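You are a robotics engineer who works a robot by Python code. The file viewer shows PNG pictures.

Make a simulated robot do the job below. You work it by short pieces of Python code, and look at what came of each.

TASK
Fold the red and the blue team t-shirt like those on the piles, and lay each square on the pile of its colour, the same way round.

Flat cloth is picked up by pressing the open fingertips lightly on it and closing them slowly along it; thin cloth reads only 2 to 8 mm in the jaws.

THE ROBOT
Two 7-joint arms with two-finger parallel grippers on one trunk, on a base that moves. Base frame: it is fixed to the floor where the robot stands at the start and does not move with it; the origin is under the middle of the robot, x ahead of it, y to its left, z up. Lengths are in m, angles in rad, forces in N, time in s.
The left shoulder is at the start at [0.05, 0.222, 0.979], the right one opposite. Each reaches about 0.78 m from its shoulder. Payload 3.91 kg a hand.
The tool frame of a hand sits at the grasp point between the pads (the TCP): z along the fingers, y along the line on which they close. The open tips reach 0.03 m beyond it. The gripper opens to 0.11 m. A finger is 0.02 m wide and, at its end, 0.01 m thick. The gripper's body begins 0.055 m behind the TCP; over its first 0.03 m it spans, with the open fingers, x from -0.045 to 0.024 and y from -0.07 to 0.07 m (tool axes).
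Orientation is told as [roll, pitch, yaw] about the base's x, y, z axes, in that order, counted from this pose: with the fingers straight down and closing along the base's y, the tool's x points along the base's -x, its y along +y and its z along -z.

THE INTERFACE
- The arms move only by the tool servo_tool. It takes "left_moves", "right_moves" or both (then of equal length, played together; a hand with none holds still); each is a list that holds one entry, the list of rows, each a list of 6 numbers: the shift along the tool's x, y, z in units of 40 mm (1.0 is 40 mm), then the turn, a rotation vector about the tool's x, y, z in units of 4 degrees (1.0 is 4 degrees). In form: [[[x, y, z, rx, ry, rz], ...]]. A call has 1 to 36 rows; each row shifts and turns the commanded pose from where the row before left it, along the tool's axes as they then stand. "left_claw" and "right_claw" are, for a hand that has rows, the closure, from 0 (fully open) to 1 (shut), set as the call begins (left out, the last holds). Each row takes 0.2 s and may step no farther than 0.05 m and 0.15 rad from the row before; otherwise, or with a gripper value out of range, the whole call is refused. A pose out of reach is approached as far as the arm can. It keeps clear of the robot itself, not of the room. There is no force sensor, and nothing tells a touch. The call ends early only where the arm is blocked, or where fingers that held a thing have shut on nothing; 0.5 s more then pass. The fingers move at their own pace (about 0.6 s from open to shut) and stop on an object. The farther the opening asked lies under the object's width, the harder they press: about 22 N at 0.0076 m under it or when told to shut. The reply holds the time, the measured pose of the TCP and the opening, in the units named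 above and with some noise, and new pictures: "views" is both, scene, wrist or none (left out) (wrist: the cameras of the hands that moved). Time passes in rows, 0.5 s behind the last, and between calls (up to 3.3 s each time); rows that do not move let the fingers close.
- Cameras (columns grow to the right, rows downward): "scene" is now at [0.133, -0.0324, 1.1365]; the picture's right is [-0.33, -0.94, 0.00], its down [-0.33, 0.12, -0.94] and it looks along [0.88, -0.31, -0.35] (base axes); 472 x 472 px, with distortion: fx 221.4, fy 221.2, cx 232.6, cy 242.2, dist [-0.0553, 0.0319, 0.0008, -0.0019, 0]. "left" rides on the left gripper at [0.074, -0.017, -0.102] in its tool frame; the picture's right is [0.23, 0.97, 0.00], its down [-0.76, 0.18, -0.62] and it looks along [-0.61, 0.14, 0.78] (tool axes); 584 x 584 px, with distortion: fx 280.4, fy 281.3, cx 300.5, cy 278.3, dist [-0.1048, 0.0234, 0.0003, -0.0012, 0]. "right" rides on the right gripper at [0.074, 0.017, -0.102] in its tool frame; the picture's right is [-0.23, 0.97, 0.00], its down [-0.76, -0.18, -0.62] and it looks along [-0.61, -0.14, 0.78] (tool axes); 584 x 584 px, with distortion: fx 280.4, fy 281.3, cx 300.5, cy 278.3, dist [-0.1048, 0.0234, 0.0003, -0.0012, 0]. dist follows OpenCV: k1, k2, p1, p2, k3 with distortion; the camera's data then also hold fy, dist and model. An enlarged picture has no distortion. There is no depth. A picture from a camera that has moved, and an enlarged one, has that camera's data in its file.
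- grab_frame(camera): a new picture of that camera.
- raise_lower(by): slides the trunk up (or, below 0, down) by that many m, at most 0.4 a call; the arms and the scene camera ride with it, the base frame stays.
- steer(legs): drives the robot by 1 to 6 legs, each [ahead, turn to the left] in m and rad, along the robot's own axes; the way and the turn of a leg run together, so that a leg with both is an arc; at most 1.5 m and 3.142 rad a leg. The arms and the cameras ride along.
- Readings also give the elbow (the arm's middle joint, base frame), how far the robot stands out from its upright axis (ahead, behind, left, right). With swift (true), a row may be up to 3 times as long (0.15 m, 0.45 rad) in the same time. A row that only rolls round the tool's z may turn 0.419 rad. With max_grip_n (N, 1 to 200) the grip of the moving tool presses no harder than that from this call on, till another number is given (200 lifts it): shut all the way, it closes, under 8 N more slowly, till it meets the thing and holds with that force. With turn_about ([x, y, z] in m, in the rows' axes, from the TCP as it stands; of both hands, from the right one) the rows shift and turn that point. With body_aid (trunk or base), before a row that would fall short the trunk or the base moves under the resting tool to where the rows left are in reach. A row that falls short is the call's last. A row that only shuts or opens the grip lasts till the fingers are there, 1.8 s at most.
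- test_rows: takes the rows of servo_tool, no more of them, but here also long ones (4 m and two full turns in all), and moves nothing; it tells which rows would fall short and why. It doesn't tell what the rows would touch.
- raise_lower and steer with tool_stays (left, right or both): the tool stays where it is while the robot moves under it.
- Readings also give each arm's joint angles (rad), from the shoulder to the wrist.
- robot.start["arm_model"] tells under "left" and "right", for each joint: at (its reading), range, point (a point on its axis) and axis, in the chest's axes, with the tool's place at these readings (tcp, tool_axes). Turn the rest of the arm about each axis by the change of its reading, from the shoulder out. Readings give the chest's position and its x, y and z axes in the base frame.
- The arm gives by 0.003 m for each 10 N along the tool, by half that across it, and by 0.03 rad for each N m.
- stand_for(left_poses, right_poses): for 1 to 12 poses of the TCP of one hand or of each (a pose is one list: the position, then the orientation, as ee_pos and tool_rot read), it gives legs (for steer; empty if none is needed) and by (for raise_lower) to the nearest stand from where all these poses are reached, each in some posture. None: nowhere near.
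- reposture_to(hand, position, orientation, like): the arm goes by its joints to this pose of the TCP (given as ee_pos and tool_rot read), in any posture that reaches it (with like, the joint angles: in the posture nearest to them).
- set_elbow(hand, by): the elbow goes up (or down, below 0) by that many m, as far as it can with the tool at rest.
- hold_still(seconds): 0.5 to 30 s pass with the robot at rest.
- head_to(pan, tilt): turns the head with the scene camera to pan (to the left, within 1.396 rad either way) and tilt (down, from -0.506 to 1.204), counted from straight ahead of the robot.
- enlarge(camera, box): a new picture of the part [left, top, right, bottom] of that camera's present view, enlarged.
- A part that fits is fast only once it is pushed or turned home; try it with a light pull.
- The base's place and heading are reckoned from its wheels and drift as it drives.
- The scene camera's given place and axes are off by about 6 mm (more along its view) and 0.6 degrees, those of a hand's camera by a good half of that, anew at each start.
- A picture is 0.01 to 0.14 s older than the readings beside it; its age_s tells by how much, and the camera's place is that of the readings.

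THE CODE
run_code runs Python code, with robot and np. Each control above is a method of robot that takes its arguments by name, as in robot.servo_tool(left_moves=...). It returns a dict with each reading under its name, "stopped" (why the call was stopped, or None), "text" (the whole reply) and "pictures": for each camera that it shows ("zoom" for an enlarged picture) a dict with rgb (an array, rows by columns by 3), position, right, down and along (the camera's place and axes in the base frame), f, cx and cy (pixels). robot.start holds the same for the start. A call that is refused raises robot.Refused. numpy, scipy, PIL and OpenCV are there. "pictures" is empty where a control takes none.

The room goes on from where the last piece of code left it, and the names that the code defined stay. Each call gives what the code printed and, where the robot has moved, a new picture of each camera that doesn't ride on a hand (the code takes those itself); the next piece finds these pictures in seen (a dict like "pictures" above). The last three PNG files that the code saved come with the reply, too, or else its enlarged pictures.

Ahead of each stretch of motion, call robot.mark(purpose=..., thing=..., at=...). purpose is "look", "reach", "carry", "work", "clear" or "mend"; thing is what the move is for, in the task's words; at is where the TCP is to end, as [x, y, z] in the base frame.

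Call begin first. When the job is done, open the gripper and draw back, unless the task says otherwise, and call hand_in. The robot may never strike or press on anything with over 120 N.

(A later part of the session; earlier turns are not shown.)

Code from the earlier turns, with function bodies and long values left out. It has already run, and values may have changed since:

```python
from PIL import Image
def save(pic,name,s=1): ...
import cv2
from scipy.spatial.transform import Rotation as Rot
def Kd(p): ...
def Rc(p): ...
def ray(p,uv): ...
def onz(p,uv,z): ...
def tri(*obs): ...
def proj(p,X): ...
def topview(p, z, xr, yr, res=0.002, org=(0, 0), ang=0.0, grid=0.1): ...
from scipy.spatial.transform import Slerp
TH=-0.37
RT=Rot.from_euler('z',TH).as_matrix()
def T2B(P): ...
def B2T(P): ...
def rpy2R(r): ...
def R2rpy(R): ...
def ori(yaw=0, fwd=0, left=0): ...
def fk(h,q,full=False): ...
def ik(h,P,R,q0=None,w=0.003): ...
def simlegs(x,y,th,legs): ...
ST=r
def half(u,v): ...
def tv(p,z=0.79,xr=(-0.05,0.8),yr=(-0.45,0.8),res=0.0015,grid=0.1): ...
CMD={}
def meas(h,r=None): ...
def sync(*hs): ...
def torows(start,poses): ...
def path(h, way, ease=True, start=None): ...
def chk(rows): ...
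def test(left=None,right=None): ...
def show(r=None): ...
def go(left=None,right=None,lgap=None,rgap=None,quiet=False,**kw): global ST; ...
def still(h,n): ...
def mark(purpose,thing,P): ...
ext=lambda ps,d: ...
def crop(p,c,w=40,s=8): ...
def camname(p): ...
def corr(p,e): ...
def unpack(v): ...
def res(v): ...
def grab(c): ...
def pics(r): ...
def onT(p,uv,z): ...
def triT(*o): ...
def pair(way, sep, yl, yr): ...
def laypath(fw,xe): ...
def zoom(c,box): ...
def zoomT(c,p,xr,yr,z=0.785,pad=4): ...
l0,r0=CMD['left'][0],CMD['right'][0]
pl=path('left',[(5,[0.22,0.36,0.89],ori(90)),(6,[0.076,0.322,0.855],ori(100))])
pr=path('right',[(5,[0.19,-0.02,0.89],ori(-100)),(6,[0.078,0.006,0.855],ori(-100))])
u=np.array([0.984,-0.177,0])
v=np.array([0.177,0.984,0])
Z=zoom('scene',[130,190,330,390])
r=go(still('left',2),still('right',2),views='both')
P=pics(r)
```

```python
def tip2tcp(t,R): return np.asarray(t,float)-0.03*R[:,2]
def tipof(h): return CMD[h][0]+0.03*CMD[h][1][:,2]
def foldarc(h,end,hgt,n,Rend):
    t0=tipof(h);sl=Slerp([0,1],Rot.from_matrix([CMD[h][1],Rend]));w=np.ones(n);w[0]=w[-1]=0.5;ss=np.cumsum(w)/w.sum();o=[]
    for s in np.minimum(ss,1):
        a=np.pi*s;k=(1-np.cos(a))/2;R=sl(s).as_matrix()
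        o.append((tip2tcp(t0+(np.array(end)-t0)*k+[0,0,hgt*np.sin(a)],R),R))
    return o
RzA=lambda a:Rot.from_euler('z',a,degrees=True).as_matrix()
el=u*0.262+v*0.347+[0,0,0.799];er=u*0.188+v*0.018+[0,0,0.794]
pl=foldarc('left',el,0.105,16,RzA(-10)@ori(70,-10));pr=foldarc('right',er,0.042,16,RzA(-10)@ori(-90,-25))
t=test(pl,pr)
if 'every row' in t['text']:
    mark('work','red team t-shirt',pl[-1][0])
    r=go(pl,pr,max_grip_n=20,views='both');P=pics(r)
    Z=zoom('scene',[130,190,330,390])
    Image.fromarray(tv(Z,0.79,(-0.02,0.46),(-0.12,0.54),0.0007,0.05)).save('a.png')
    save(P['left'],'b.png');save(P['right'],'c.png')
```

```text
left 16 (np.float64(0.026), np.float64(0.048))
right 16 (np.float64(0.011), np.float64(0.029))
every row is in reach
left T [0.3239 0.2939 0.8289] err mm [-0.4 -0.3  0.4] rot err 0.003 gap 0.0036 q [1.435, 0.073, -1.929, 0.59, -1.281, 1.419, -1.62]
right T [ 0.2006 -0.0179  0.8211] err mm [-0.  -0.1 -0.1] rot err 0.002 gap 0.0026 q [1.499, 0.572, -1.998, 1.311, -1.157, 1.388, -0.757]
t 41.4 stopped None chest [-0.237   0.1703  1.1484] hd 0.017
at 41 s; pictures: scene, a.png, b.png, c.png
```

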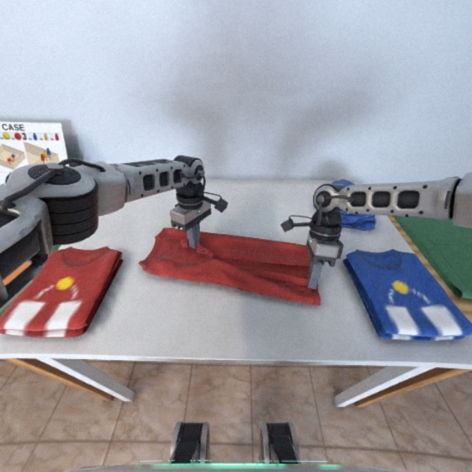

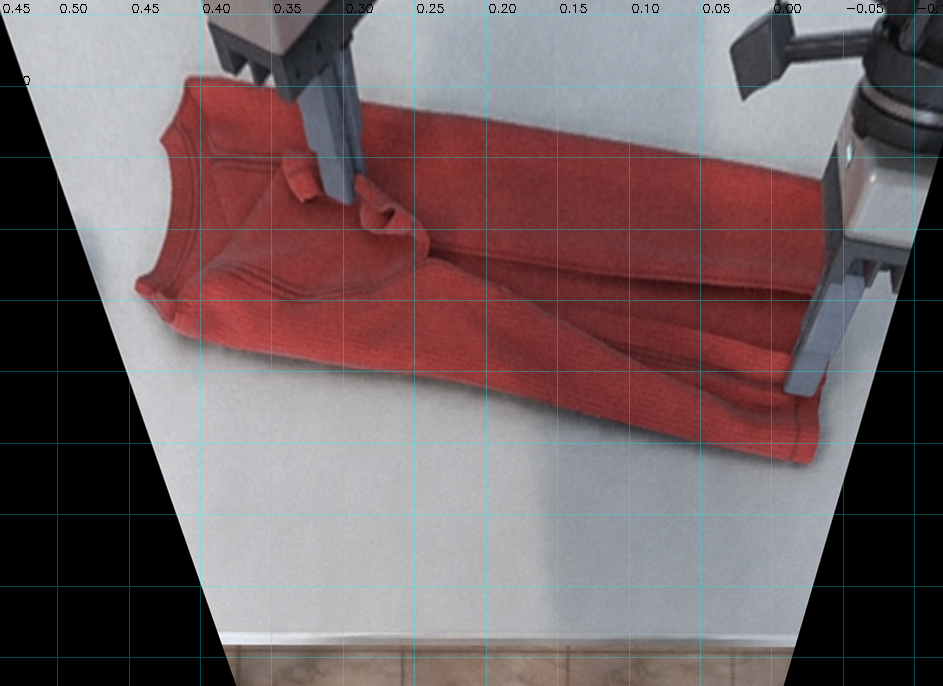

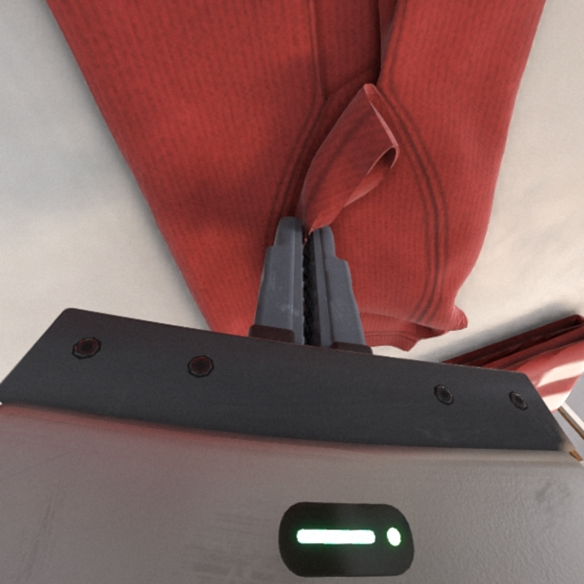

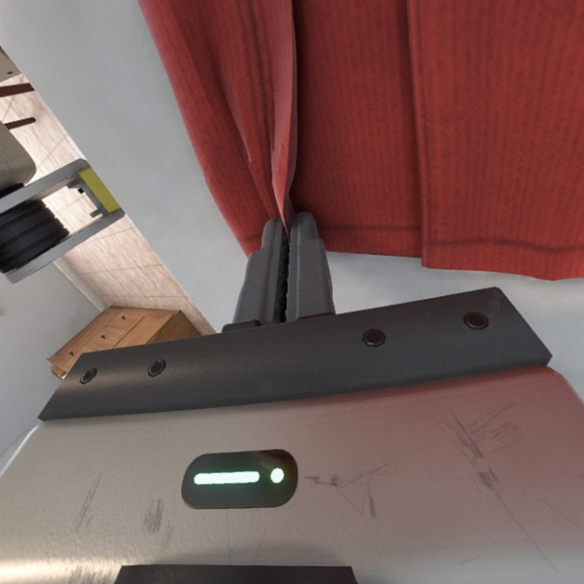

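```python
r=go(path('left',[(3,CMD['left'][0]-u*0.018+v*0.003)]),path('right',[(3,CMD['right'][0]+u*0.004)]))
Z=zoom('scene',[130,190,330,390])
Image.fromarray(tv(Z,0.79,(0.08,0.46),(-0.12,0.54),0.0007,0.05)).save('a.png')
l0,r0=CMD['left'][0],CMD['right'][0]
mark('clear','red team t-shirt',l0+u*0.02+[0,0,0.09])
pl=path('left',[(2,l0+u*0.003+[0,0,0.003]),(2,l0+u*0.02+[0,0,0.025]),(3,l0+u*0.0+v*0.03+[0,0,0.10])],ease=False)
pr=path('right',[(2,r0+u*0.005+[0,0,0.003]),(2,r0+u*0.03+[0,0,0.02]),(3,r0+u*0.02-v*0.02+[0,0,0.10])],ease=False)
r=go(pl,pr,0.04,0.04,views='both');P=pics(r)
Z=zoom('scene',[130,190,330,390])
Image.fromarray(tv(Z,0.79,(0.08,0.46),(-0.12,0.54),0.0007,0.05)).save('b.png')
Image.fromarray(np.hstack([P['left']['rgb'],P['right']['rgb']])).save('c.png')
```

```text
left T [0.3066 0.2993 0.829 ] err mm [-0.6 -1.   0.5] rot err 0.004 gap 0.0036 q [1.468, 0.178, -1.941, 0.81, -1.297, 1.379, -1.515]
right T [ 0.2044 -0.0187  0.8208] err mm [-0.2 -0.2 -0.4] rot err 0.004 gap 0.0026 q [1.496, 0.565, -1.995, 1.29, -1.155, 1.395, -0.768]
t 42.4 stopped None chest [-0.2369  0.1702  1.1484] hd 0.017
left T [0.3125 0.3292 0.929 ] err mm [-0.  -0.6  0.5] rot err 0.004 gap 0.0406 q [1.653, 0.3, -1.888, 0.944, -1.26, 1.538, -1.508]
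right T [ 0.2212 -0.042   0.9211] err mm [ 0.5 -0.3 -0.1] rot err 0.004 gap 0.0396 q [1.691, 0.641, -1.96, 1.328, -1.079, 1.588, -0.778]
t 44.5 stopped None chest [-0.2366  0.1701  1.1478] hd 0.017
at 44 s; pictures: scene, a.png, b.png, c.png
```

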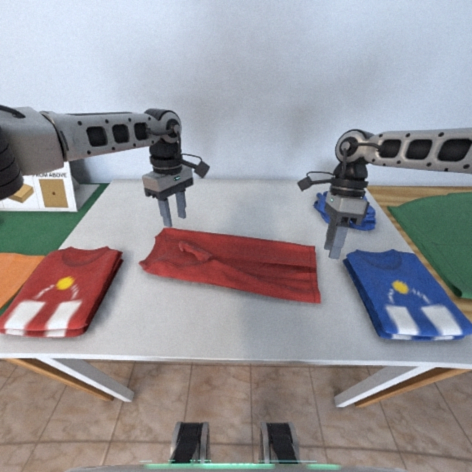

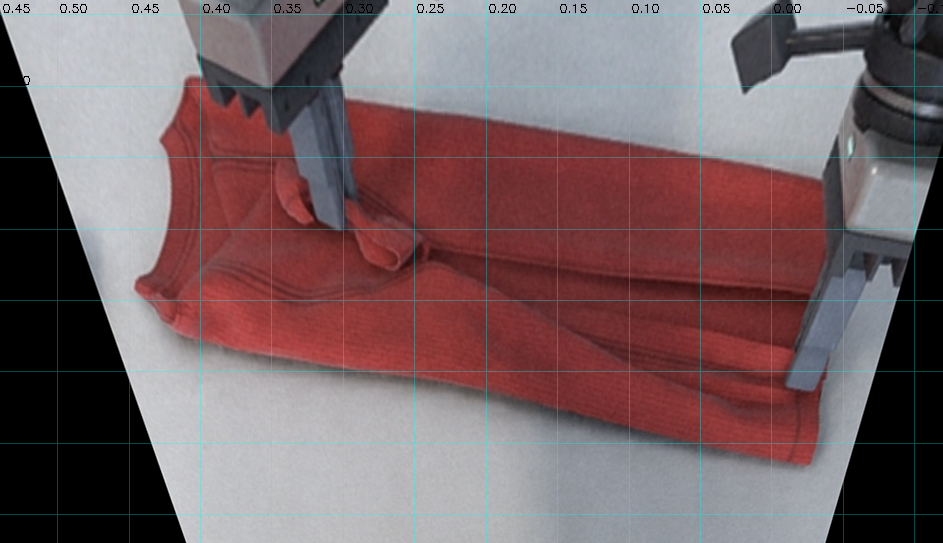

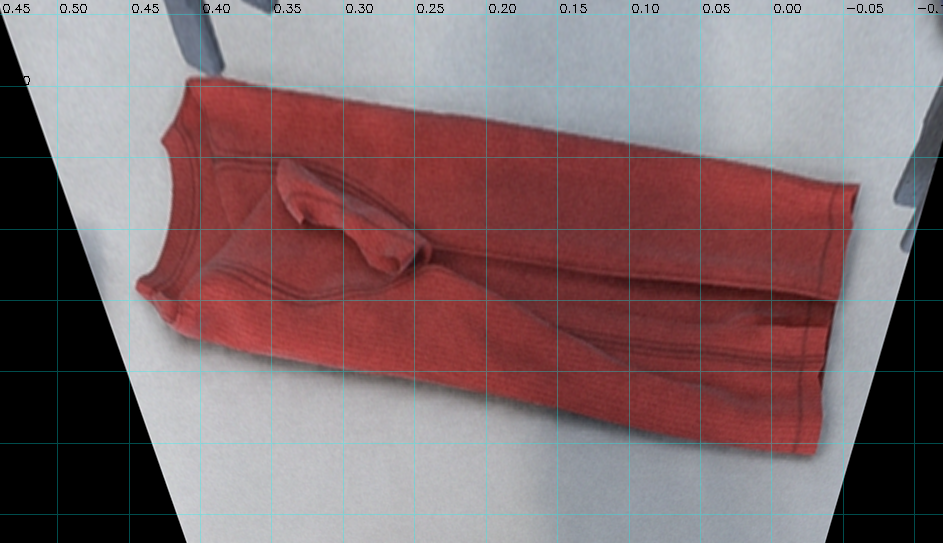

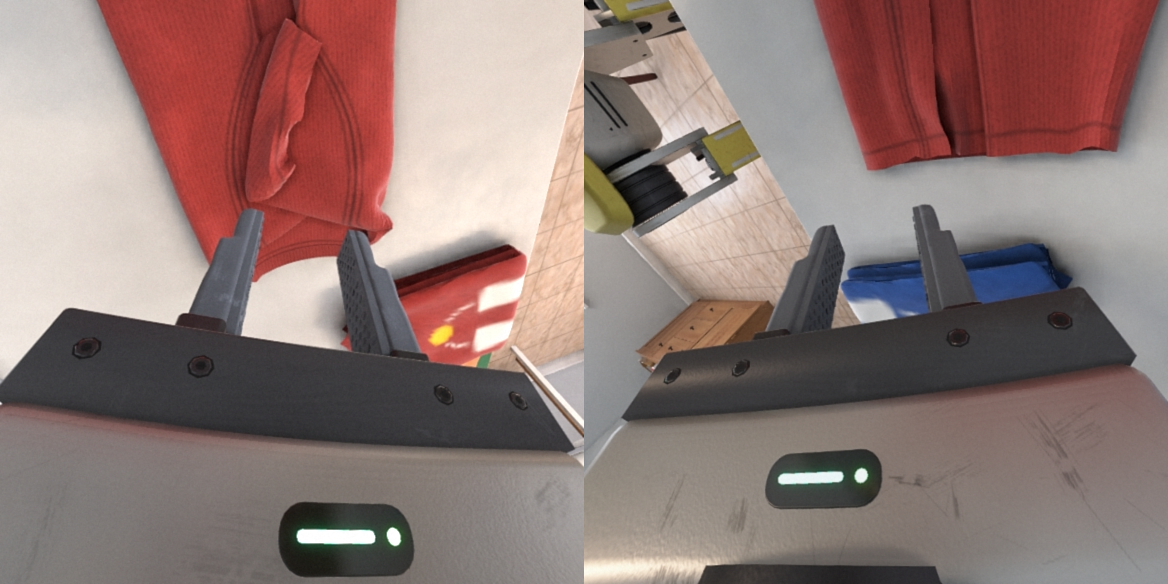

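```python
Z=zoom('scene',[130,205,230,305]);save(Z,'a.png',2)
Zl=zoom('left',[150,0,450,300]);save(Zl,'b.png',2)
Image.fromarray(np.hstack([tv(P['left'],0.79,(0.17,0.45),(0.2,0.48),0.0005,0.02),tv(P['right'],0.788,(0.1,0.38),(-0.1,0.18),0.0005,0.02)])).save('c.png')
```

```text
at 44 s; pictures: a.png, b.png, c.png
```

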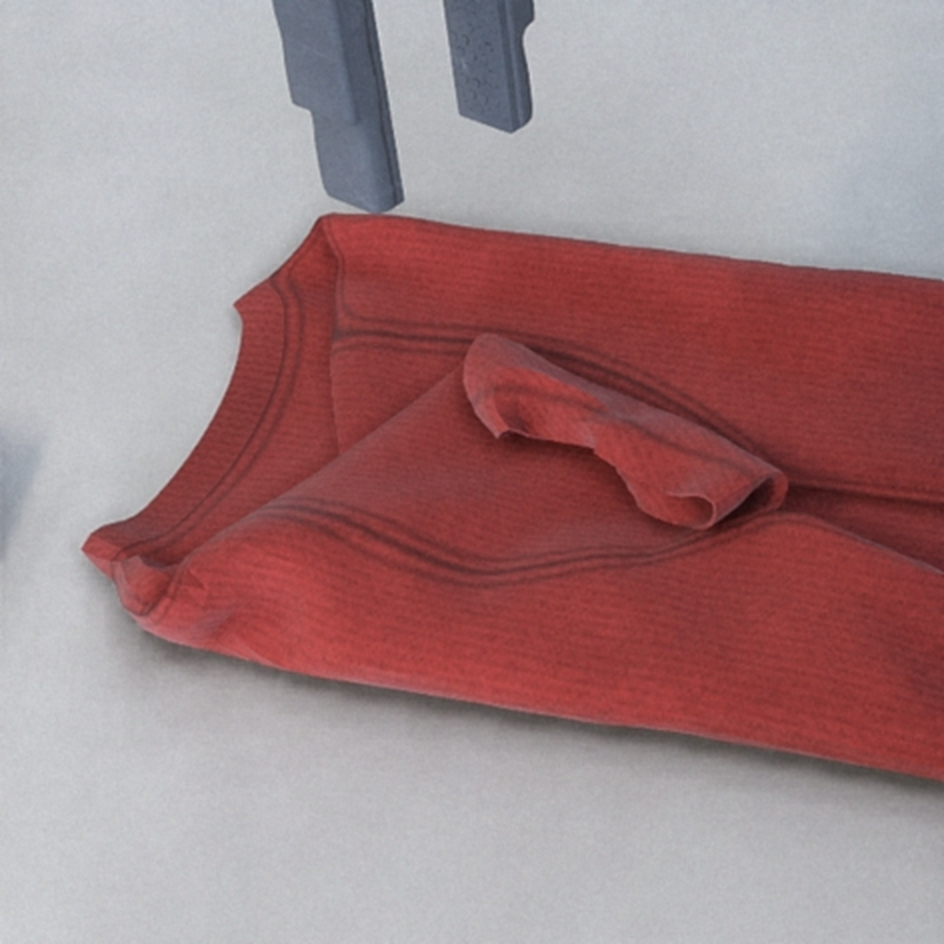

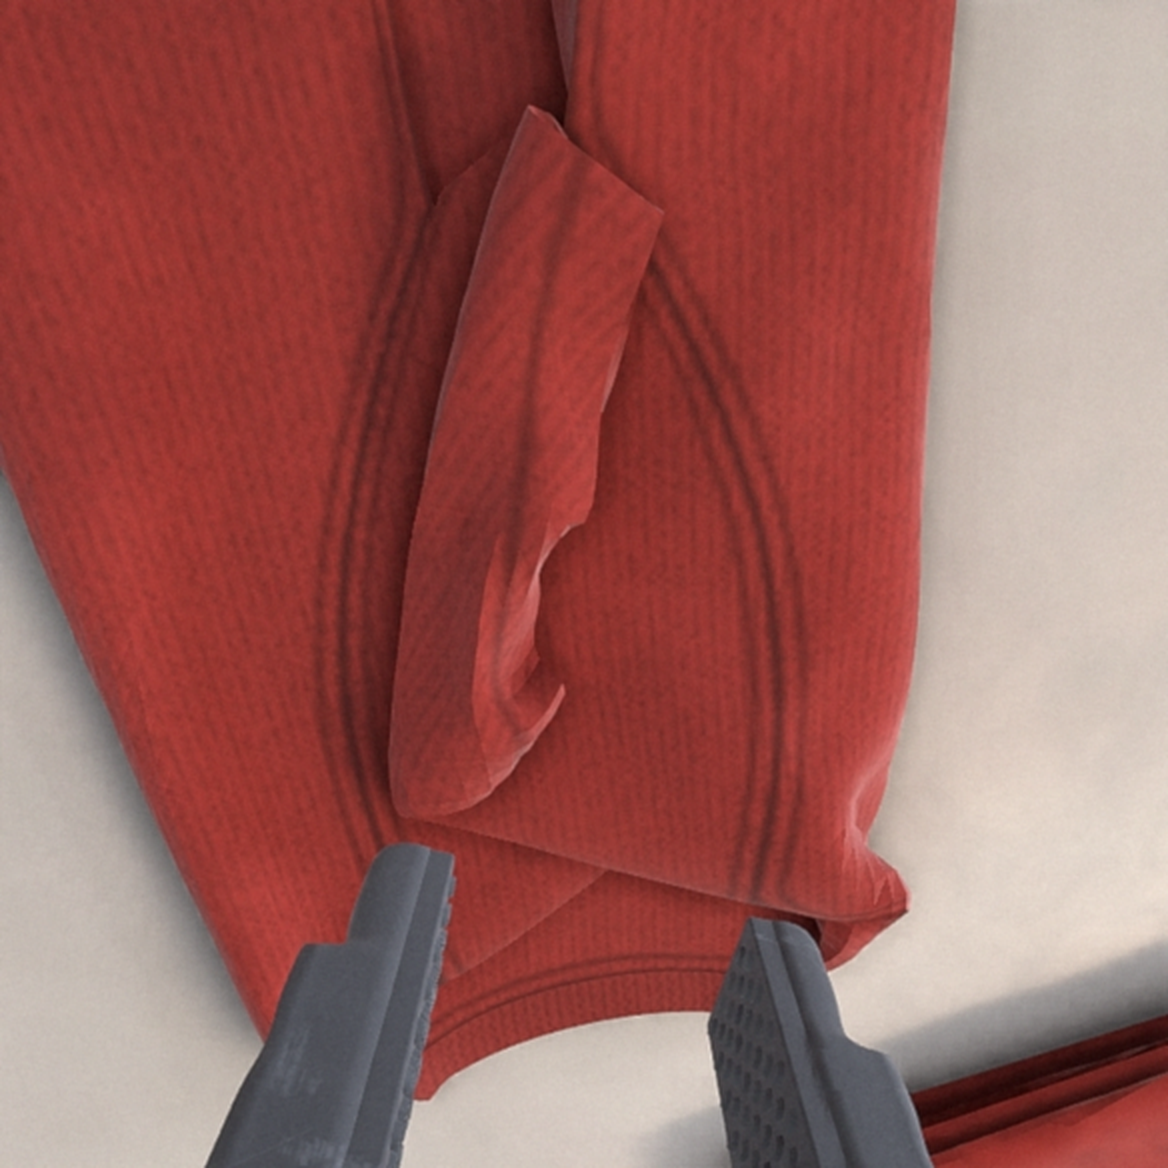

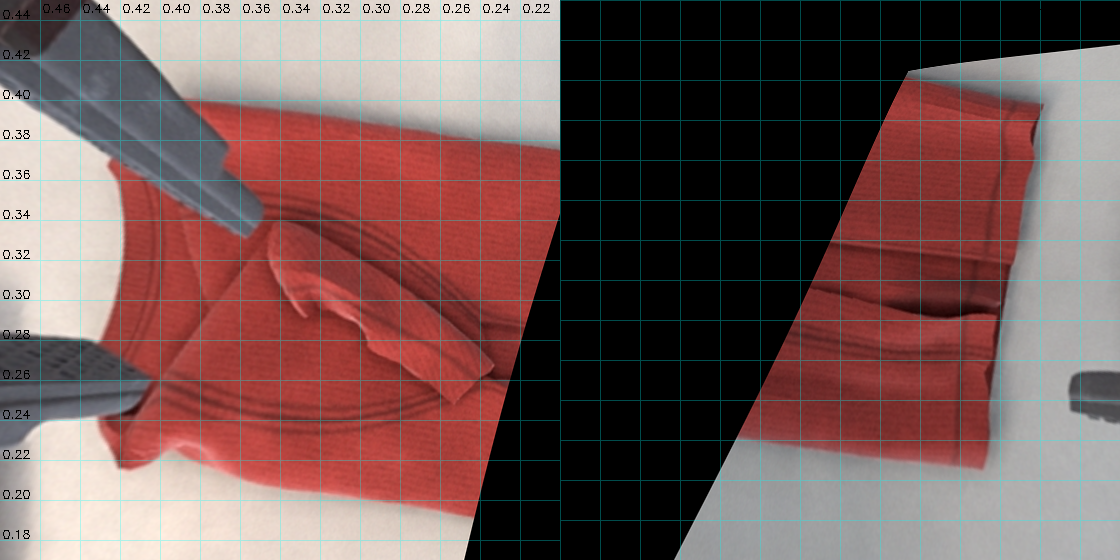

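```python
for n,a,b in [('tip',(497,437),(563,686)),('btip',(710,530),(662,212)),('foldend',(785,478),(531,105)),('seam',(280,507),(745,900)),('neckfar',(234,304),(423,1099)),('kink',(140,615),(907,905)),('cross',(338,455),(612,871))]:
    print(n,triT((Z,half(*a)),(Zl,half(*b))))
def chestframe(r=None):
    r=r or ST
    return B2T(r['chest position']),RT.T@np.array(r['chest axes']).T
def reach(h,P,R,c=None,hd=None,q0=None):
    c0,A=chestframe()
    if c is not None:c0=np.array(c)
    if hd is not None:A=RzA(hd)
    q,e,er=ik(h,A.T@(np.array(P)-c0),A.T@R,q0 if q0 is not None else ST[h+'_joint angles'])
    pts=[A@p+c0 for p in fk(h,q,True)[2]]
    return q,e,er,pts
for hd in (1,-15,-25):
  for cz in (1.148,1.05):
    print('hd',hd,cz)
    for h,Pp,R in [('left',[0.30,-0.04,0.812],RzA(-10)@ori(180,10)),('right',[0.17,-0.015,0.812],RzA(-10)@ori(0,-10)),('left',[0.38,0.40,0.83],RzA(-10)@ori(180,10)),('right',[0.24,0.425,0.83],RzA(-10)@ori(0,0,20))]:
        q,e,er,pts=reach(h,Pp,R,[-0.237,0.17,cz],hd);print(h,Pp,round(e,3),round(er,3),q.round(2))
```

```text
tip (array([0.2924, 0.3246, 0.8023]), [0.0011, 0.0011])
btip (array([0.2526, 0.255 , 0.8086]), [0.0014, 0.0014])
foldend (array([0.2706, 0.2357, 0.8107]), [0.0004, 0.0004])
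seam (array([0.2637, 0.3866, 0.8049]), [0.0029, 0.0029])
neckfar (array([0.3711, 0.4329, 0.7802]), [0.0003, 0.0003])
kink (array([0.2214, 0.4106, 0.8054]), [0.0018, 0.0018])
cross (array([0.2939, 0.3764, 0.7915]), [0.0005, 0.0005])
hd 1 1.148
left [0.3, -0.04, 0.812] 0.046 0.193 [ 1.22 -0.38 -1.57  0.65 -2.02  1.09  0.9 ]
right [0.17, -0.015, 0.812] 0.0 0.0 [ 1.53  0.73 -2.01  1.71 -1.5   1.18 -2.01]
left [0.38, 0.4, 0.83] 0.0 0.001 [ 1.5   0.37 -2.01  0.81 -1.33  1.02  0.22]
right [0.24, 0.425, 0.83] 0.022 0.088 [ 1.23 -0.38 -1.58  0.7  -1.77  0.99 -1.88]
hd 1 1.05
left [0.3, -0.04, 0.812] 0.038 0.169 [ 1.44 -0.38 -1.57  0.71 -1.83  1.23  0.92]
right [0.17, -0.015, 0.812] 0.0 0.0 [ 1.69  0.8  -1.89  1.82 -1.39  1.39 -1.98]
left [0.38, 0.4, 0.83] 0.0 0.001 [ 1.7   0.43 -2.    0.94 -1.3   1.17  0.27]
right [0.24, 0.425, 0.83] 0.015 0.064 [ 1.46 -0.38 -1.58  0.76 -1.58  1.12 -1.83]
hd -15 1.148
left [0.3, -0.04, 0.812] 0.002 0.007 [ 1.32 -0.38 -1.86  0.28 -1.58  1.16  0.81]
right [0.17, -0.015, 0.812] 0.0 0.0 [ 1.48  0.32 -1.95  1.4  -1.43  1.26 -2.18]
left [0.38, 0.4, 0.83] 0.0 0.001 [ 1.56  0.9  -2.02  1.25 -1.51  0.98  0.45]
right [0.24, 0.425, 0.83] 0.079 0.28 [ 1.12 -0.38 -1.57  0.97 -1.94  0.86 -1.87]
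hd -15 1.05
left [0.3, -0.04, 0.812] 0.0 0.001 [ 1.61 -0.27 -2.01  0.6  -1.31  1.25  0.94]
right [0.17, -0.015, 0.812] 0.0 0.0 [ 1.64  0.38 -1.83  1.52 -1.34  1.43 -2.14]
left [0.38, 0.4, 0.83] 0.0 0.001 [ 1.75  0.97 -1.97  1.36 -1.49  1.2   0.46]
right [0.24, 0.425, 0.83] 0.072 0.274 [ 1.38 -0.38 -1.57  1.05 -1.7   0.93 -1.8 ]
hd -25 1.148
left [0.3, -0.04, 0.812] 0.0 0.001 [ 1.47  0.01 -2.04  0.84 -1.49  1.08  1.14]
right [0.17, -0.015, 0.812] 0.0 0.0 [ 1.45  0.05 -1.93  1.16 -1.4   1.3  -2.32]
left [0.38, 0.4, 0.83] 0.0 0.001 [ 1.55  1.22 -1.99  1.43 -1.61  0.98  0.51]
right [0.24, 0.425, 0.83] 0.116 0.388 [ 1.01 -0.38 -1.57  1.11 -2.05  0.81 -1.9 ]
hd -25 1.05
left [0.3, -0.04, 0.812] 0.0 0.001 [ 1.7   0.06 -2.05  1.   -1.36  1.19  1.16]
right [0.17, -0.015, 0.812] 0.0 0.0 [ 1.62  0.12 -1.81  1.29 -1.32  1.47 -2.27]
left [0.38, 0.4, 0.83] 0.0 0.001 [ 1.74  1.3  -1.89  1.53 -1.6   1.26  0.5 ]
right [0.24, 0.425, 0.83] 0.111 0.391 [ 1.3  -0.38 -1.57  1.2  -1.79  0.85 -1.82]
at 44 s; pictures: none, as the robot has not moved
```

```python
p=P['right'];im=p['rgb'].copy()
c0,A=chestframe()
for z,col in ((0.78,(255,0,0)),(0.6,(0,255,0)),(0.4,(0,0,255))):
    for rad in (0.10,0.15):
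        pts=[[c0[0]+rad*np.cos(a),c0[1]+rad*np.sin(a),z] for a in np.linspace(-np.pi,np.pi,90)]
        for uv in proj(p,T2B(pts)):
            if 0<=uv[0]<584 and 0<=uv[1]<584: cv2.circle(im,(int(uv[0]),int(uv[1])),1,col,-1)
Image.fromarray(im).resize((1000,1000)).save('a.png')
for uv in [(78,130),(60,70),(30,10),(100,10),(50,200),(175,150)]:
    o,d=ray(p,uv);o=B2T(o);d=RT.T@d
    print(uv,[ (o+d*(z-o[2])/d[2]-[c0[0],c0[1],0]).round(3).tolist() for z in (0.78,0.6,0.4,0.1)])
```

```text
(78, 130) [[0.106, -0.069, 0.78], [-0.233, -0.002, 0.6], [-0.609, 0.073, 0.4], [-1.174, 0.184, 0.1]]
(60, 70) [[0.154, -0.017, 0.78], [-0.147, 0.091, 0.6], [-0.481, 0.211, 0.4], [-0.982, 0.392, 0.1]]
(30, 10) [[0.174, 0.027, 0.78], [-0.11, 0.17, 0.6], [-0.426, 0.329, 0.4], [-0.9, 0.568, 0.1]]
(100, 10) [[0.266, -0.018, 0.78], [0.056, 0.089, 0.6], [-0.178, 0.209, 0.4], [-0.529, 0.388, 0.1]]
(50, 200) [[-0.15, -0.112, 0.78], [-0.694, -0.08, 0.6], [-1.298, -0.044, 0.4], [-2.204, 0.009, 0.1]]
(175, 150) [[0.257, -0.147, 0.78], [0.038, -0.142, 0.6], [-0.204, -0.137, 0.4], [-0.568, -0.129, 0.1]]
at 44 s; pictures: a.png
```

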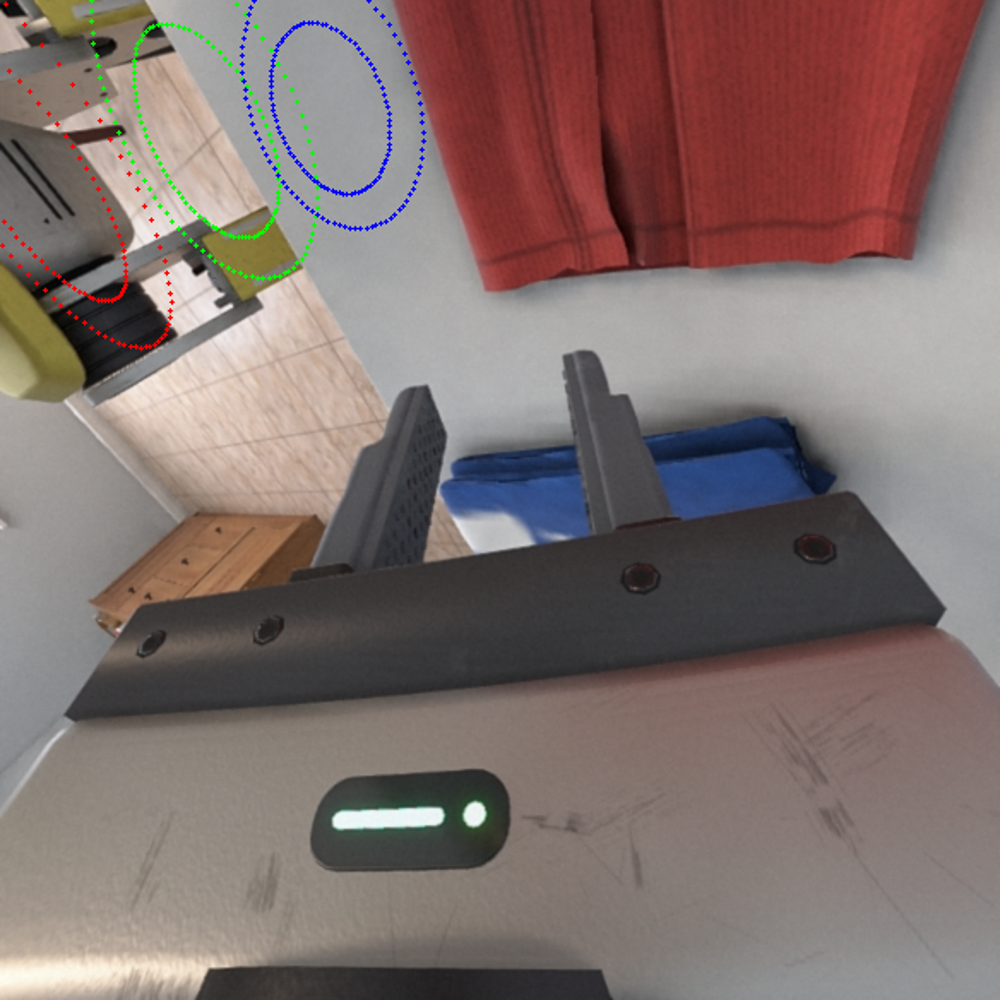

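```python
qL=[1.5,0.3,-2.0,0.9,-1.4,1.1,0.6];qR=[1.5,0.3,-2.0,1.2,-1.4,1.1,0.8]
def scan(name,items,hds,czs=(1.148,1.07),cx=-0.237,cy=0.17):
    print(name)
    for cz in czs:
        s=''
        for hd in hds:
            o=[]
            for h,Pp,R in items:
                q,e,er,pts=reach(h,Pp,R,[cx,cy,cz],hd,qL if h=='left' else qR);o.append('%s%s'%(h[0],'ok(%.2f,%.2f)'%(q[1],q[3]) if e<0.001 and er<0.01 else '-%.3f'%e))
            s+=' | %d: '%hd+' '.join(o)
        print('  ',cz,s)
A=RzA(-10)
scan('hem',[('left',[0.312,-0.04,0.812],A@ori(180,0)),('right',[0.165,-0.017,0.812],A@ori(-180,15))],(-20,-30,-40))
scan('hem lean',[('left',[0.312,-0.04,0.812],A@ori(180,12)),('right',[0.165,-0.017,0.812],A@ori(-180,25))],(-20,-30,-40))
scan('collar',[('left',[0.375,0.385,0.83],A@ori(180,20)),('right',[0.235,0.41,0.83],A@ori(-180,35))],(-10,0,10,20))
scan('fold edge',[('left',[0.355,0.20,0.812],A@ori(180,12)),('right',[0.20,0.225,0.812],A@ori(-180,25))],(-15,-5,5,15))
scan('pile far',[('left',[0.28,0.675,1.09],ori(270,30)),('right',[0.28,0.515,1.09],ori(-90,30))],(15,25,35,45))
scan('pile near',[('left',[0.05,0.675,0.85],ori(270,45)),('right',[0.05,0.515,0.85],ori(-90,45))],(15,25,35,45))
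```

```text
hem
   1.148  | -20: l-0.009 rok(0.32,1.71) | -30: lok(0.08,0.68) rok(0.09,1.53) | -40: lok(0.41,1.05) rok(-0.13,1.34)
   1.07  | -20: l-0.001 rok(0.36,1.81) | -30: lok(0.15,0.85) rok(0.13,1.64) | -40: lok(0.46,1.16) rok(-0.09,1.45)
hem lean
   1.148  | -20: lok(-0.18,0.57) rok(0.38,1.82) | -30: lok(0.15,0.98) rok(0.16,1.65) | -40: lok(0.44,1.26) rok(-0.06,1.48)
   1.07  | -20: lok(-0.10,0.77) rok(0.41,1.93) | -30: lok(0.21,1.11) rok(0.19,1.77) | -40: lok(0.50,1.37) rok(-0.02,1.60)
collar
   1.148  | -10: lok(0.81,1.36) r-0.070 | 0: lok(0.51,1.12) r-0.040 | 10: lok(0.19,0.80) r-0.011 | 20: l-0.004 rok(-0.31,0.97)
   1.07  | -10: lok(0.88,1.45) r-0.067 | 0: lok(0.57,1.23) r-0.036 | 10: lok(0.26,0.93) r-0.006 | 20: lok(-0.14,0.45) rok(-0.26,1.11)
fold edge
   1.148  | -15: lok(0.46,1.24) rok(-0.36,1.24) | -5: lok(0.17,0.96) rok(-0.15,1.42) | 5: lok(-0.18,0.53) rok(0.06,1.59) | 15: l-0.017 rok(0.28,1.76)
   1.07  | -15: lok(0.52,1.35) rok(-0.32,1.36) | -5: lok(0.22,1.09) rok(-0.12,1.54) | 5: lok(-0.09,0.74) rok(0.09,1.71) | 15: l-0.009 rok(0.30,1.87)
pile far
   1.148  | 15: lok(0.81,1.07) r-0.043 | 25: lok(0.46,0.75) r-0.015 | 35: l-0.006 rok(-0.20,0.63) | 45: l-0.028 rok(0.13,1.02)
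   1.07  | 15: lok(0.72,0.90) r-0.050 | 25: lok(0.32,0.47) r-0.023 | 35: l-0.015 r-0.001 | 45: l-0.037 rok(0.07,0.83)
pile near
   1.148  | 15: lok(1.65,1.95) r-0.053 | 25: lok(1.37,1.85) r-0.028 | 35: lok(1.09,1.72) r-0.002 | 45: lok(0.81,1.55) rok(-0.38,1.26)
   1.07  | 15: lok(1.78,2.07) r-0.055 | 25: lok(1.46,1.97) r-0.029 | 35: lok(1.16,1.83) rok(-0.38,1.21) | 45: lok(0.87,1.66) rok(-0.34,1.39)
at 44 s; pictures: none, as the robot has not moved
```

```python
scan('collar',[('left',[0.372,0.385,0.83],A@ori(180,25)),('right',[0.232,0.41,0.83],A@ori(-180,35,12))],(4,8,12),(1.148,1.1))
scan('fold edge',[('left',[0.35,0.20,0.812],A@ori(180,22)),('right',[0.20,0.225,0.812],A@ori(-180,33))],(4,8,12),(1.148,1.1))
scan('pile far',[('left',[0.26,0.675,1.08],ori(270,45)),('right',[0.26,0.515,1.08],ori(-90,45))],(32,38,44),(1.148,1.1))
scan('pile near',[('left',[0.05,0.675,0.85],ori(270,45)),('right',[0.05,0.515,0.85],ori(-90,45))],(32,38,44),(1.148,1.1))
o,d=ray(p,(102,196));o=B2T(o);d=RT.T@d
print([(o+d*(c0[1]+y-o[1])/d[1]-[c0[0],c0[1],0]).round(3).tolist() for y in (-0.1,-0.13,-0.16)])
o,d=ray(p,(48,222));o=B2T(o);d=RT.T@d
print([(o+d*(c0[1]+y-o[1])/d[1]-[c0[0],c0[1],0]).round(3).tolist() for y in (-0.1,-0.13,-0.16)])
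```

```text
collar
   1.148  | 4: lok(0.44,1.13) r-0.009 | 8: lok(0.32,1.01) rok(-0.38,0.93) | 12: lok(0.20,0.88) rok(-0.34,1.03)
   1.1  | 4: lok(0.49,1.20) r-0.006 | 8: lok(0.37,1.10) rok(-0.38,1.04) | 12: lok(0.24,0.97) rok(-0.30,1.13)
fold edge
   1.148  | 4: lok(-0.01,0.94) rok(0.02,1.61) | 8: lok(-0.13,0.80) rok(0.10,1.67) | 12: lok(-0.26,0.63) rok(0.19,1.74)
   1.1  | 4: lok(0.04,1.04) rok(0.04,1.70) | 8: lok(-0.08,0.91) rok(0.12,1.76) | 12: lok(-0.20,0.77) rok(0.20,1.82)
pile far
   1.148  | 32: lok(0.52,1.03) rok(-0.28,0.85) | 38: lok(0.31,0.82) rok(-0.11,1.04) | 44: lok(0.06,0.52) rok(0.04,1.21)
   1.1  | 32: lok(0.49,0.96) rok(-0.29,0.77) | 38: lok(0.27,0.74) rok(-0.12,0.98) | 44: lok(-0.02,0.35) rok(0.04,1.15)
pile near
   1.148  | 32: lok(1.18,1.76) r-0.010 | 38: lok(1.01,1.67) rok(-0.38,1.13) | 44: lok(0.84,1.56) rok(-0.38,1.24)
   1.1  | 32: lok(1.22,1.84) r-0.009 | 38: lok(1.05,1.75) rok(-0.38,1.22) | 44: lok(0.88,1.64) rok(-0.38,1.33)
[[-43.478, -0.1, -19.42], [-18.27, -0.13, -7.721], [6.937, -0.16, 3.979]]
[[-3.729, -0.1, -0.217], [-1.289, -0.13, 0.483], [1.15, -0.16, 1.183]]
at 44 s; pictures: none, as the robot has not moved
```

```python
def turn_to(hd,**kw):
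    global ST
    d=np.radians(hd)-(ST['robot x, y, heading'][2]-TH)
    r=robot.steer(legs=[[0,float(d)]],**kw);ST=r
    old=dict(CMD);sync()
    print('turned',r['stopped'],'hd',np.degrees(r['robot x, y, heading'][2]-TH).round(1),{h:(CMD[h][0]-old[h][0]).round(4) for h in CMD})
    return r
mark('reach','red team t-shirt',[0.31,-0.04,0.812])
r=turn_to(-27)
S=pics(r)['scene']
Z=zoomT('scene',S,(0.1,0.42),(-0.15,0.3))
Image.fromarray(tv(Z,0.787,(0.0,0.46),(-0.2,0.46),0.0007,0.05)).save('a.png')
RL=A@ori(180,6,4);RR=A@ori(-180,20,4)
tl=np.array([0.313,-0.041,0.83]);tr=np.array([0.168,-0.018,0.83])
pl=path('left',[(18,tip2tcp(tl,RL),RL)]);pr=path('right',[(9,[0.10,-0.10,0.92],Slerp([0,1],Rot.from_matrix([CMD['right'][1],RR]))(0.55).as_matrix()),(9,tip2tcp(tr,RR),RR)])
t=test(pl,pr);print(CMD)
```

```text
turned None hd -26.9 {'left': array([ 0.0108, -0.2753,  0.0003]), 'right': array([-0.1519, -0.1899, -0.0002])}
left 18 (np.float64(0.007), np.float64(0.142))
right 18 (np.float64(0.018), np.float64(0.081))
every row is in reach
{'left': (array([0.3233, 0.0546, 0.9288]), array([[-0.8425, -0.5209, -0.1373],
       [-0.5353,  0.8383,  0.1039],
       [ 0.061 ,  0.161 , -0.9851]])), 'right': (array([ 0.0689, -0.2316,  0.921 ]), array([[ 0.6156,  0.7153, -0.3307],
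       [ 0.788 , -0.5588,  0.2583],
       [ 0.    , -0.4196, -0.9077]]))}
at 46 s; pictures: scene, a.png
```

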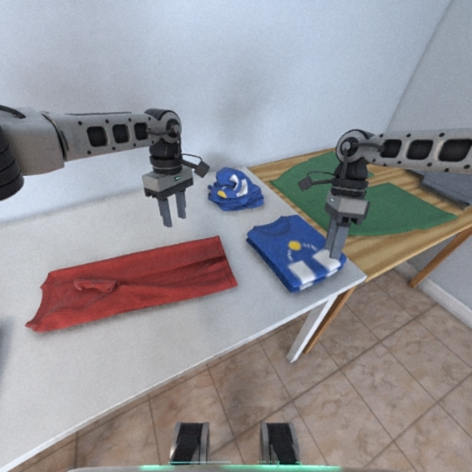

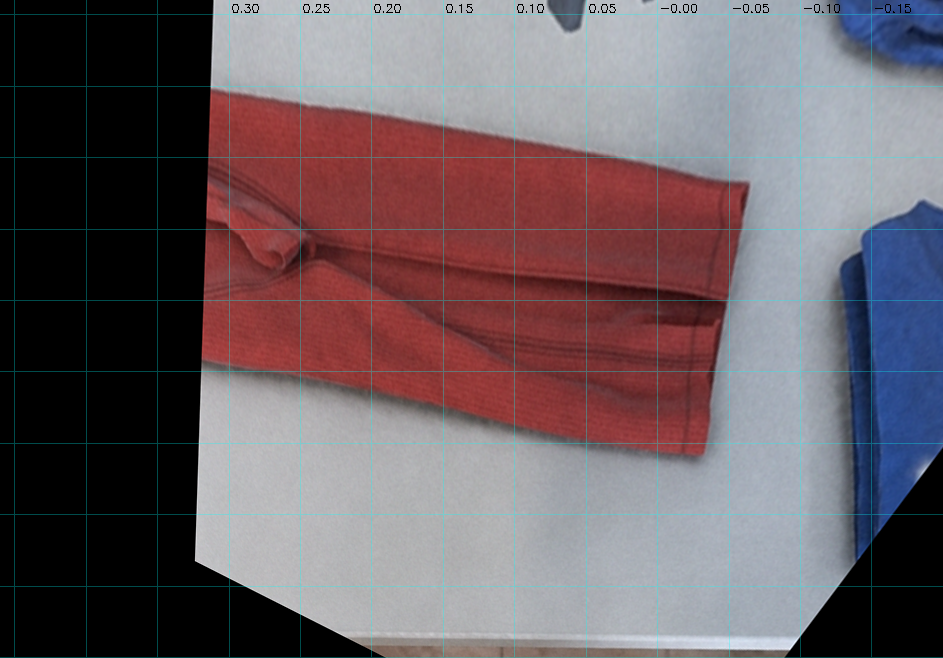

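```python
r=go(pl,pr,views='both');P=pics(r)
def fingers(im,p,h,tipc=None,R=None,gap=0.04,col=(0,255,0)):
    R=CMD[h][1] if R is None else R
    for s in (-1,1):
        q=[tipc+R@np.array([x,s*y,0]) for x,y in ((0.01,gap/2),(0.01,gap/2+0.01),(-0.01,gap/2+0.01),(-0.01,gap/2))]
        cv2.polylines(im,[proj(p,T2B(q)).round().astype(np.int32)],True,col,1)
    return im
def wristview(P,z,gap=0.04,name='a.png'):
    ims=[]
    for h in ('left','right'):
        if h in P:
            t=tipof(h).copy();t[2]=z;ims.append(fingers(P[h]['rgb'].copy(),P[h],h,t,gap=gap))
    Image.fromarray(np.hstack(ims)).save(name)
wristview(P,0.786)
Image.fromarray(np.hstack([tv(P['left'],0.786,(0.12,0.38),(-0.11,0.1),0.0005,0.02),tv(P['right'],0.786,(0.12,0.38),(-0.11,0.1),0.0005,0.02)])).save('b.png')
```

```text
left T [ 0.3088 -0.0431  0.8594] err mm [-0.7 -0.6 -0.4] rot err 0.004 gap 0.0406 q [1.58, -0.012, -2.107, 0.766, -1.295, 1.22, 1.047]
right T [ 0.1571 -0.019   0.8584] err mm [-0.5 -0.8  0.3] rot err 0.006 gap 0.0396 q [1.71, 0.218, -2.107, 1.773, -1.918, 0.89, 1.436]
t 50.4 stopped None chest [-0.237   0.1701  1.1481] hd -0.472
at 50 s; pictures: scene, a.png, b.png
```

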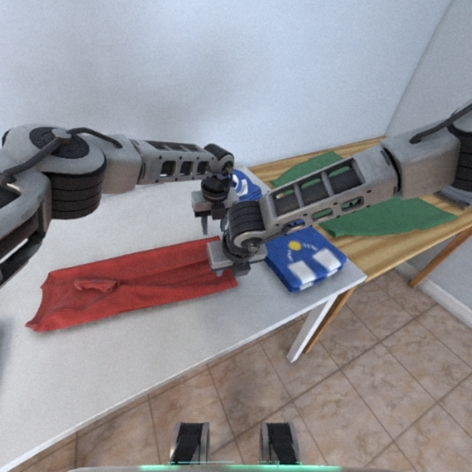

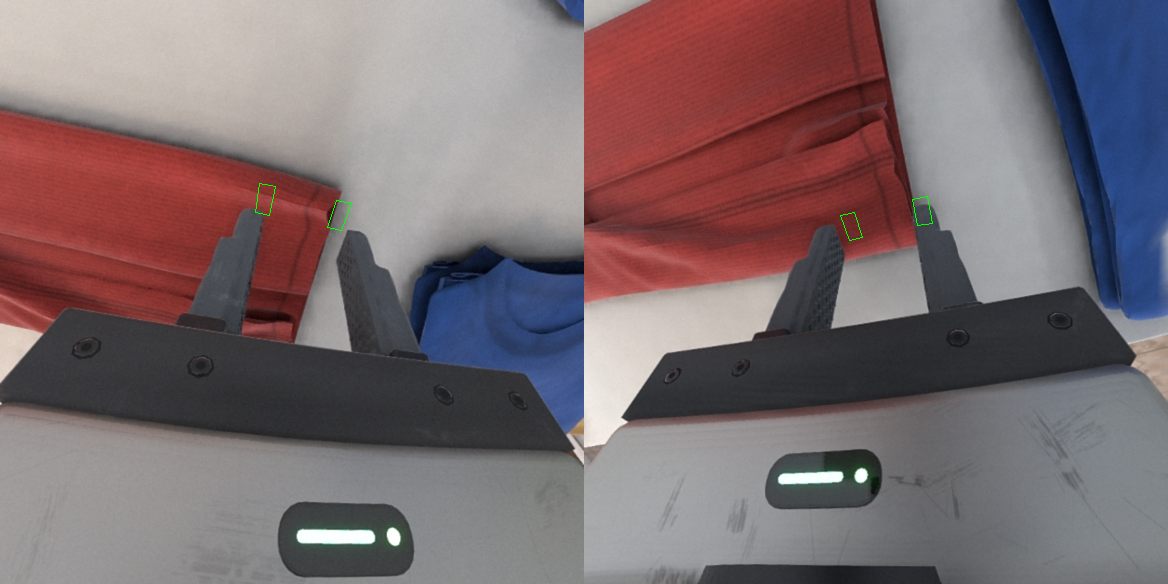

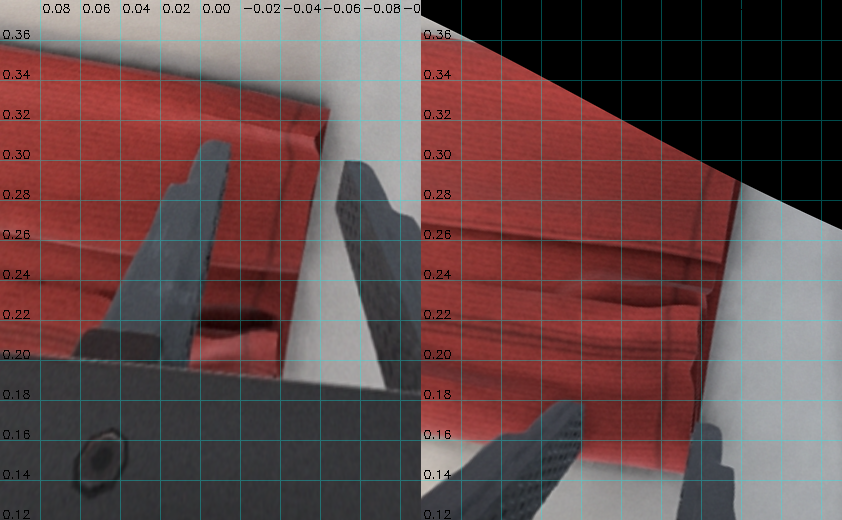

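```python
def lag(h): return meas(h)[0][2]-CMD[h][0][2]
def touch(tips,n=4,want=0.0009,maxsteps=6):
    mv={h:path(h,[(n,tip2tcp(t,CMD[h][1]))]) for h,t in tips.items()}
    r=go(mv.get('left'),mv.get('right'),quiet=True)
    for i in range(maxsteps):
        d={h:lag(h) for h in tips};print({h:(round(tipof(h)[2],4),round(d[h]*1000,1)) for h in tips})
        if min(d.values())>=want:break
        mv={h:[(CMD[h][0]-[0,0,(0.002 if d[h]<0.0005 else 0.001) if d[h]<want else 0],CMD[h][1])] for h in tips}
        r=go(mv.get('left'),mv.get('right'),quiet=True)
    return r
r=touch({'left':[0.309,-0.043,0.783],'right':[0.168,-0.020,0.785]})
mark('work','red team t-shirt',CMD['left'][0])
pl=path('left',[(12,CMD['left'][0]+v*0.012)],ease=False);pr=path('right',[(12,CMD['right'][0]+v*0.012)],ease=False)
r=go(pl,pr,0,0,max_grip_n=7,views='both');P=pics(r)
Image.fromarray(np.hstack([P['left']['rgb'],P['right']['rgb']])).save('c.png')
```

```text
{'left': (np.float64(0.783), np.float64(0.5)), 'right': (np.float64(0.785), np.float64(0.2))}
{'left': (np.float64(0.782), np.float64(1.1)), 'right': (np.float64(0.783), np.float64(2.1))}
left T [ 0.3069 -0.0337  0.8136] err mm [-0.7 -1.   1.8] rot err 0.002 gap 0.005 q [1.494, -0.012, -2.131, 0.738, -1.328, 1.148, 1.045]
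right T [ 0.1598 -0.0095  0.8138] err mm [ 0.1 -1.1  2.7] rot err 0.01 gap 0.0079 q [1.613, 0.157, -2.155, 1.691, -2.018, 0.841, 1.491]
t 55.5 stopped None chest [-0.2374  0.1703  1.1476] hd -0.472
at 56 s; pictures: scene, c.png
```

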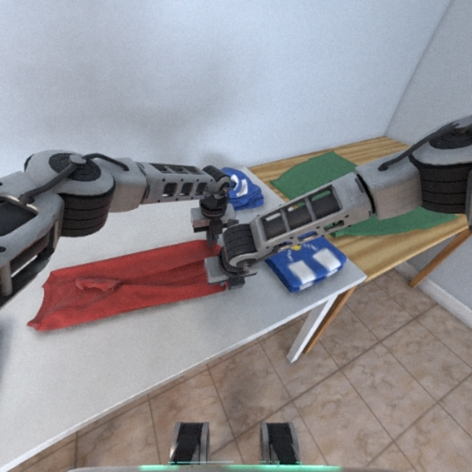

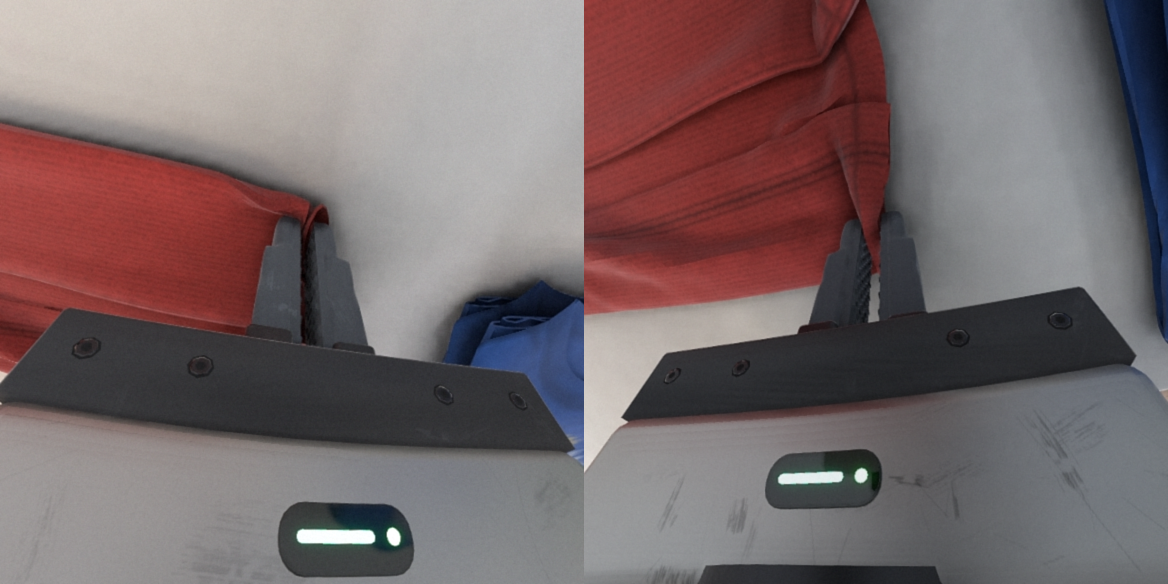

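```python
tl0,tr0=tipof('left'),tipof('right');print(tl0@u,tl0@v,tr0@u,tr0@v)
tle=u*0.303+v*0.44+[0,0,0.808];tre=u*0.161+v*0.44+[0,0,0.812]
def arcpose(s):
    a=np.pi*s;k=(1-np.cos(a))/2;k2=min(1,s/0.4)
    RL=A@ori(180,6+19*k2,4*(1-s));RR=A@ori(-180,20+15*k2,4+6*k2)
    up=np.array([0,0,0.18*np.sin(a)])
    return (tip2tcp(tl0+(tle-tl0)*k+up,RL),RL),(tip2tcp(tr0+(tre-tr0)*k+up,RR),RR)
for s in (0.3,0.35,0.4,0.45,0.5,0.55,1.0):
    l,rr=arcpose(s);scan('s %.2f'%s,[('left',*l),('right',*rr)],(-27,-20,-10,0,10),(1.148,))
```

```text
0.311667 0.02437602 0.16885199999999997 0.02205102
s 0.30
   1.148  | -27: lok(0.46,1.55) rok(0.11,1.87) | -20: lok(0.27,1.40) rok(0.25,1.98) | -10: lok(0.01,1.16) rok(0.45,2.13) | 0: lok(-0.27,0.86) rok(0.66,2.28) | 10: l-0.018 rok(0.88,2.43)
s 0.35
   1.148  | -27: lok(0.57,1.66) rok(0.04,1.84) | -20: lok(0.38,1.52) rok(0.17,1.95) | -10: lok(0.12,1.30) rok(0.36,2.09) | 0: lok(-0.15,1.04) rok(0.55,2.24) | 10: l-0.003 rok(0.76,2.39)
s 0.40
   1.148  | -27: lok(0.69,1.77) rok(-0.05,1.80) | -20: lok(0.49,1.63) rok(0.07,1.90) | -10: lok(0.23,1.42) rok(0.26,2.04) | 0: lok(-0.03,1.19) rok(0.45,2.19) | 10: lok(-0.30,0.90) rok(0.65,2.33)
s 0.45
   1.148  | -27: lok(0.80,1.82) rok(-0.16,1.71) | -20: lok(0.60,1.69) rok(-0.04,1.81) | -10: lok(0.33,1.49) rok(0.14,1.95) | 0: lok(0.07,1.26) rok(0.33,2.10) | 10: lok(-0.20,1.00) rok(0.52,2.24)
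s 0.50
   1.148  | -27: lok(0.91,1.87) rok(-0.27,1.60) | -20: lok(0.70,1.74) rok(-0.15,1.70) | -10: lok(0.43,1.55) rok(0.03,1.85) | 0: lok(0.16,1.33) rok(0.22,1.99) | 10: lok(-0.10,1.07) rok(0.41,2.14)
s 0.55
   1.148  | -27: lok(1.02,1.91) rok(-0.38,1.49) | -20: lok(0.81,1.78) rok(-0.26,1.58) | -10: lok(0.53,1.59) rok(-0.08,1.73) | 0: lok(0.26,1.38) rok(0.11,1.88) | 10: lok(-0.01,1.13) rok(0.30,2.03)
s 1.00
   1.148  | -27: lok(1.41,1.76) r-0.098 | -20: lok(1.19,1.66) r-0.077 | -10: lok(0.89,1.50) r-0.047 | 0: lok(0.59,1.29) r-0.018 | 10: lok(0.29,1.03) rok(-0.37,1.06)
at 56 s; pictures: none, as the robot has not moved
```

```python
def ease(n,a,b):
    w=np.ones(n);w[0]=w[-1]=0.5;return a+(b-a)*np.cumsum(w)/w.sum()
ps=[arcpose(s) for s in ease(11,0,0.5)];pl=[p[0] for p in ps];pr=[p[1] for p in ps]
t=test(pl,pr)
if 'every row' in t['text']:
    mark('work','red team t-shirt',arcpose(1)[0][0])
    r=go(pl,pr,max_grip_n=20)
    if not r['stopped'] and r['left_finger_gap']>0.002 and r['right_finger_gap']>0.002:
        r=turn_to(11,tool_stays='both');show()
        P={c:grab(c) for c in ('scene','left','right')}
        save(P['scene'],'a.png',2)
        Image.fromarray(np.hstack([P['left']['rgb'],P['right']['rgb']])).save('c.png')
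```

```text
left 11 (np.float64(0.033), np.float64(0.042))
right 11 (np.float64(0.033), np.float64(0.035))
every row is in reach
left T [0.3314 0.1746 1.0017] err mm [ 0.5 -0.6 -0.5] rot err 0.004 gap 0.0043 q [2.105, 0.85, -2.169, 1.869, -1.733, 1.199, 1.312]
right T [0.1858 0.1956 1.0011] err mm [ 0.3 -0.7 -0.5] rot err 0.004 gap 0.0067 q [1.892, -0.281, -1.775, 1.607, -1.923, 1.133, 1.756]
t 58.4 stopped None chest [-0.2367  0.1702  1.1471] hd -0.472
turned None hd 11.7 {'left': array([ 0.0004,  0.0068, -0.0007]), 'right': array([ 0.    ,  0.0042, -0.0007])}
left T [0.3313 0.1821 1.0015] err mm [0. 0. 0.] rot err 0.0 gap 0.0043 q [1.806, -0.122, -1.873, 1.045, -1.546, 1.126, 0.838]
right T [0.1855 0.2005 1.0009] err mm [0. 0. 0.] rot err 0.0 gap 0.0067 q [2.0, 0.374, -1.958, 2.154, -1.979, 1.356, 2.22]
t 64.5 stopped None chest [-0.2368  0.1702  1.1487] hd 0.205
at 65 s; pictures: scene, a.png, c.png
```

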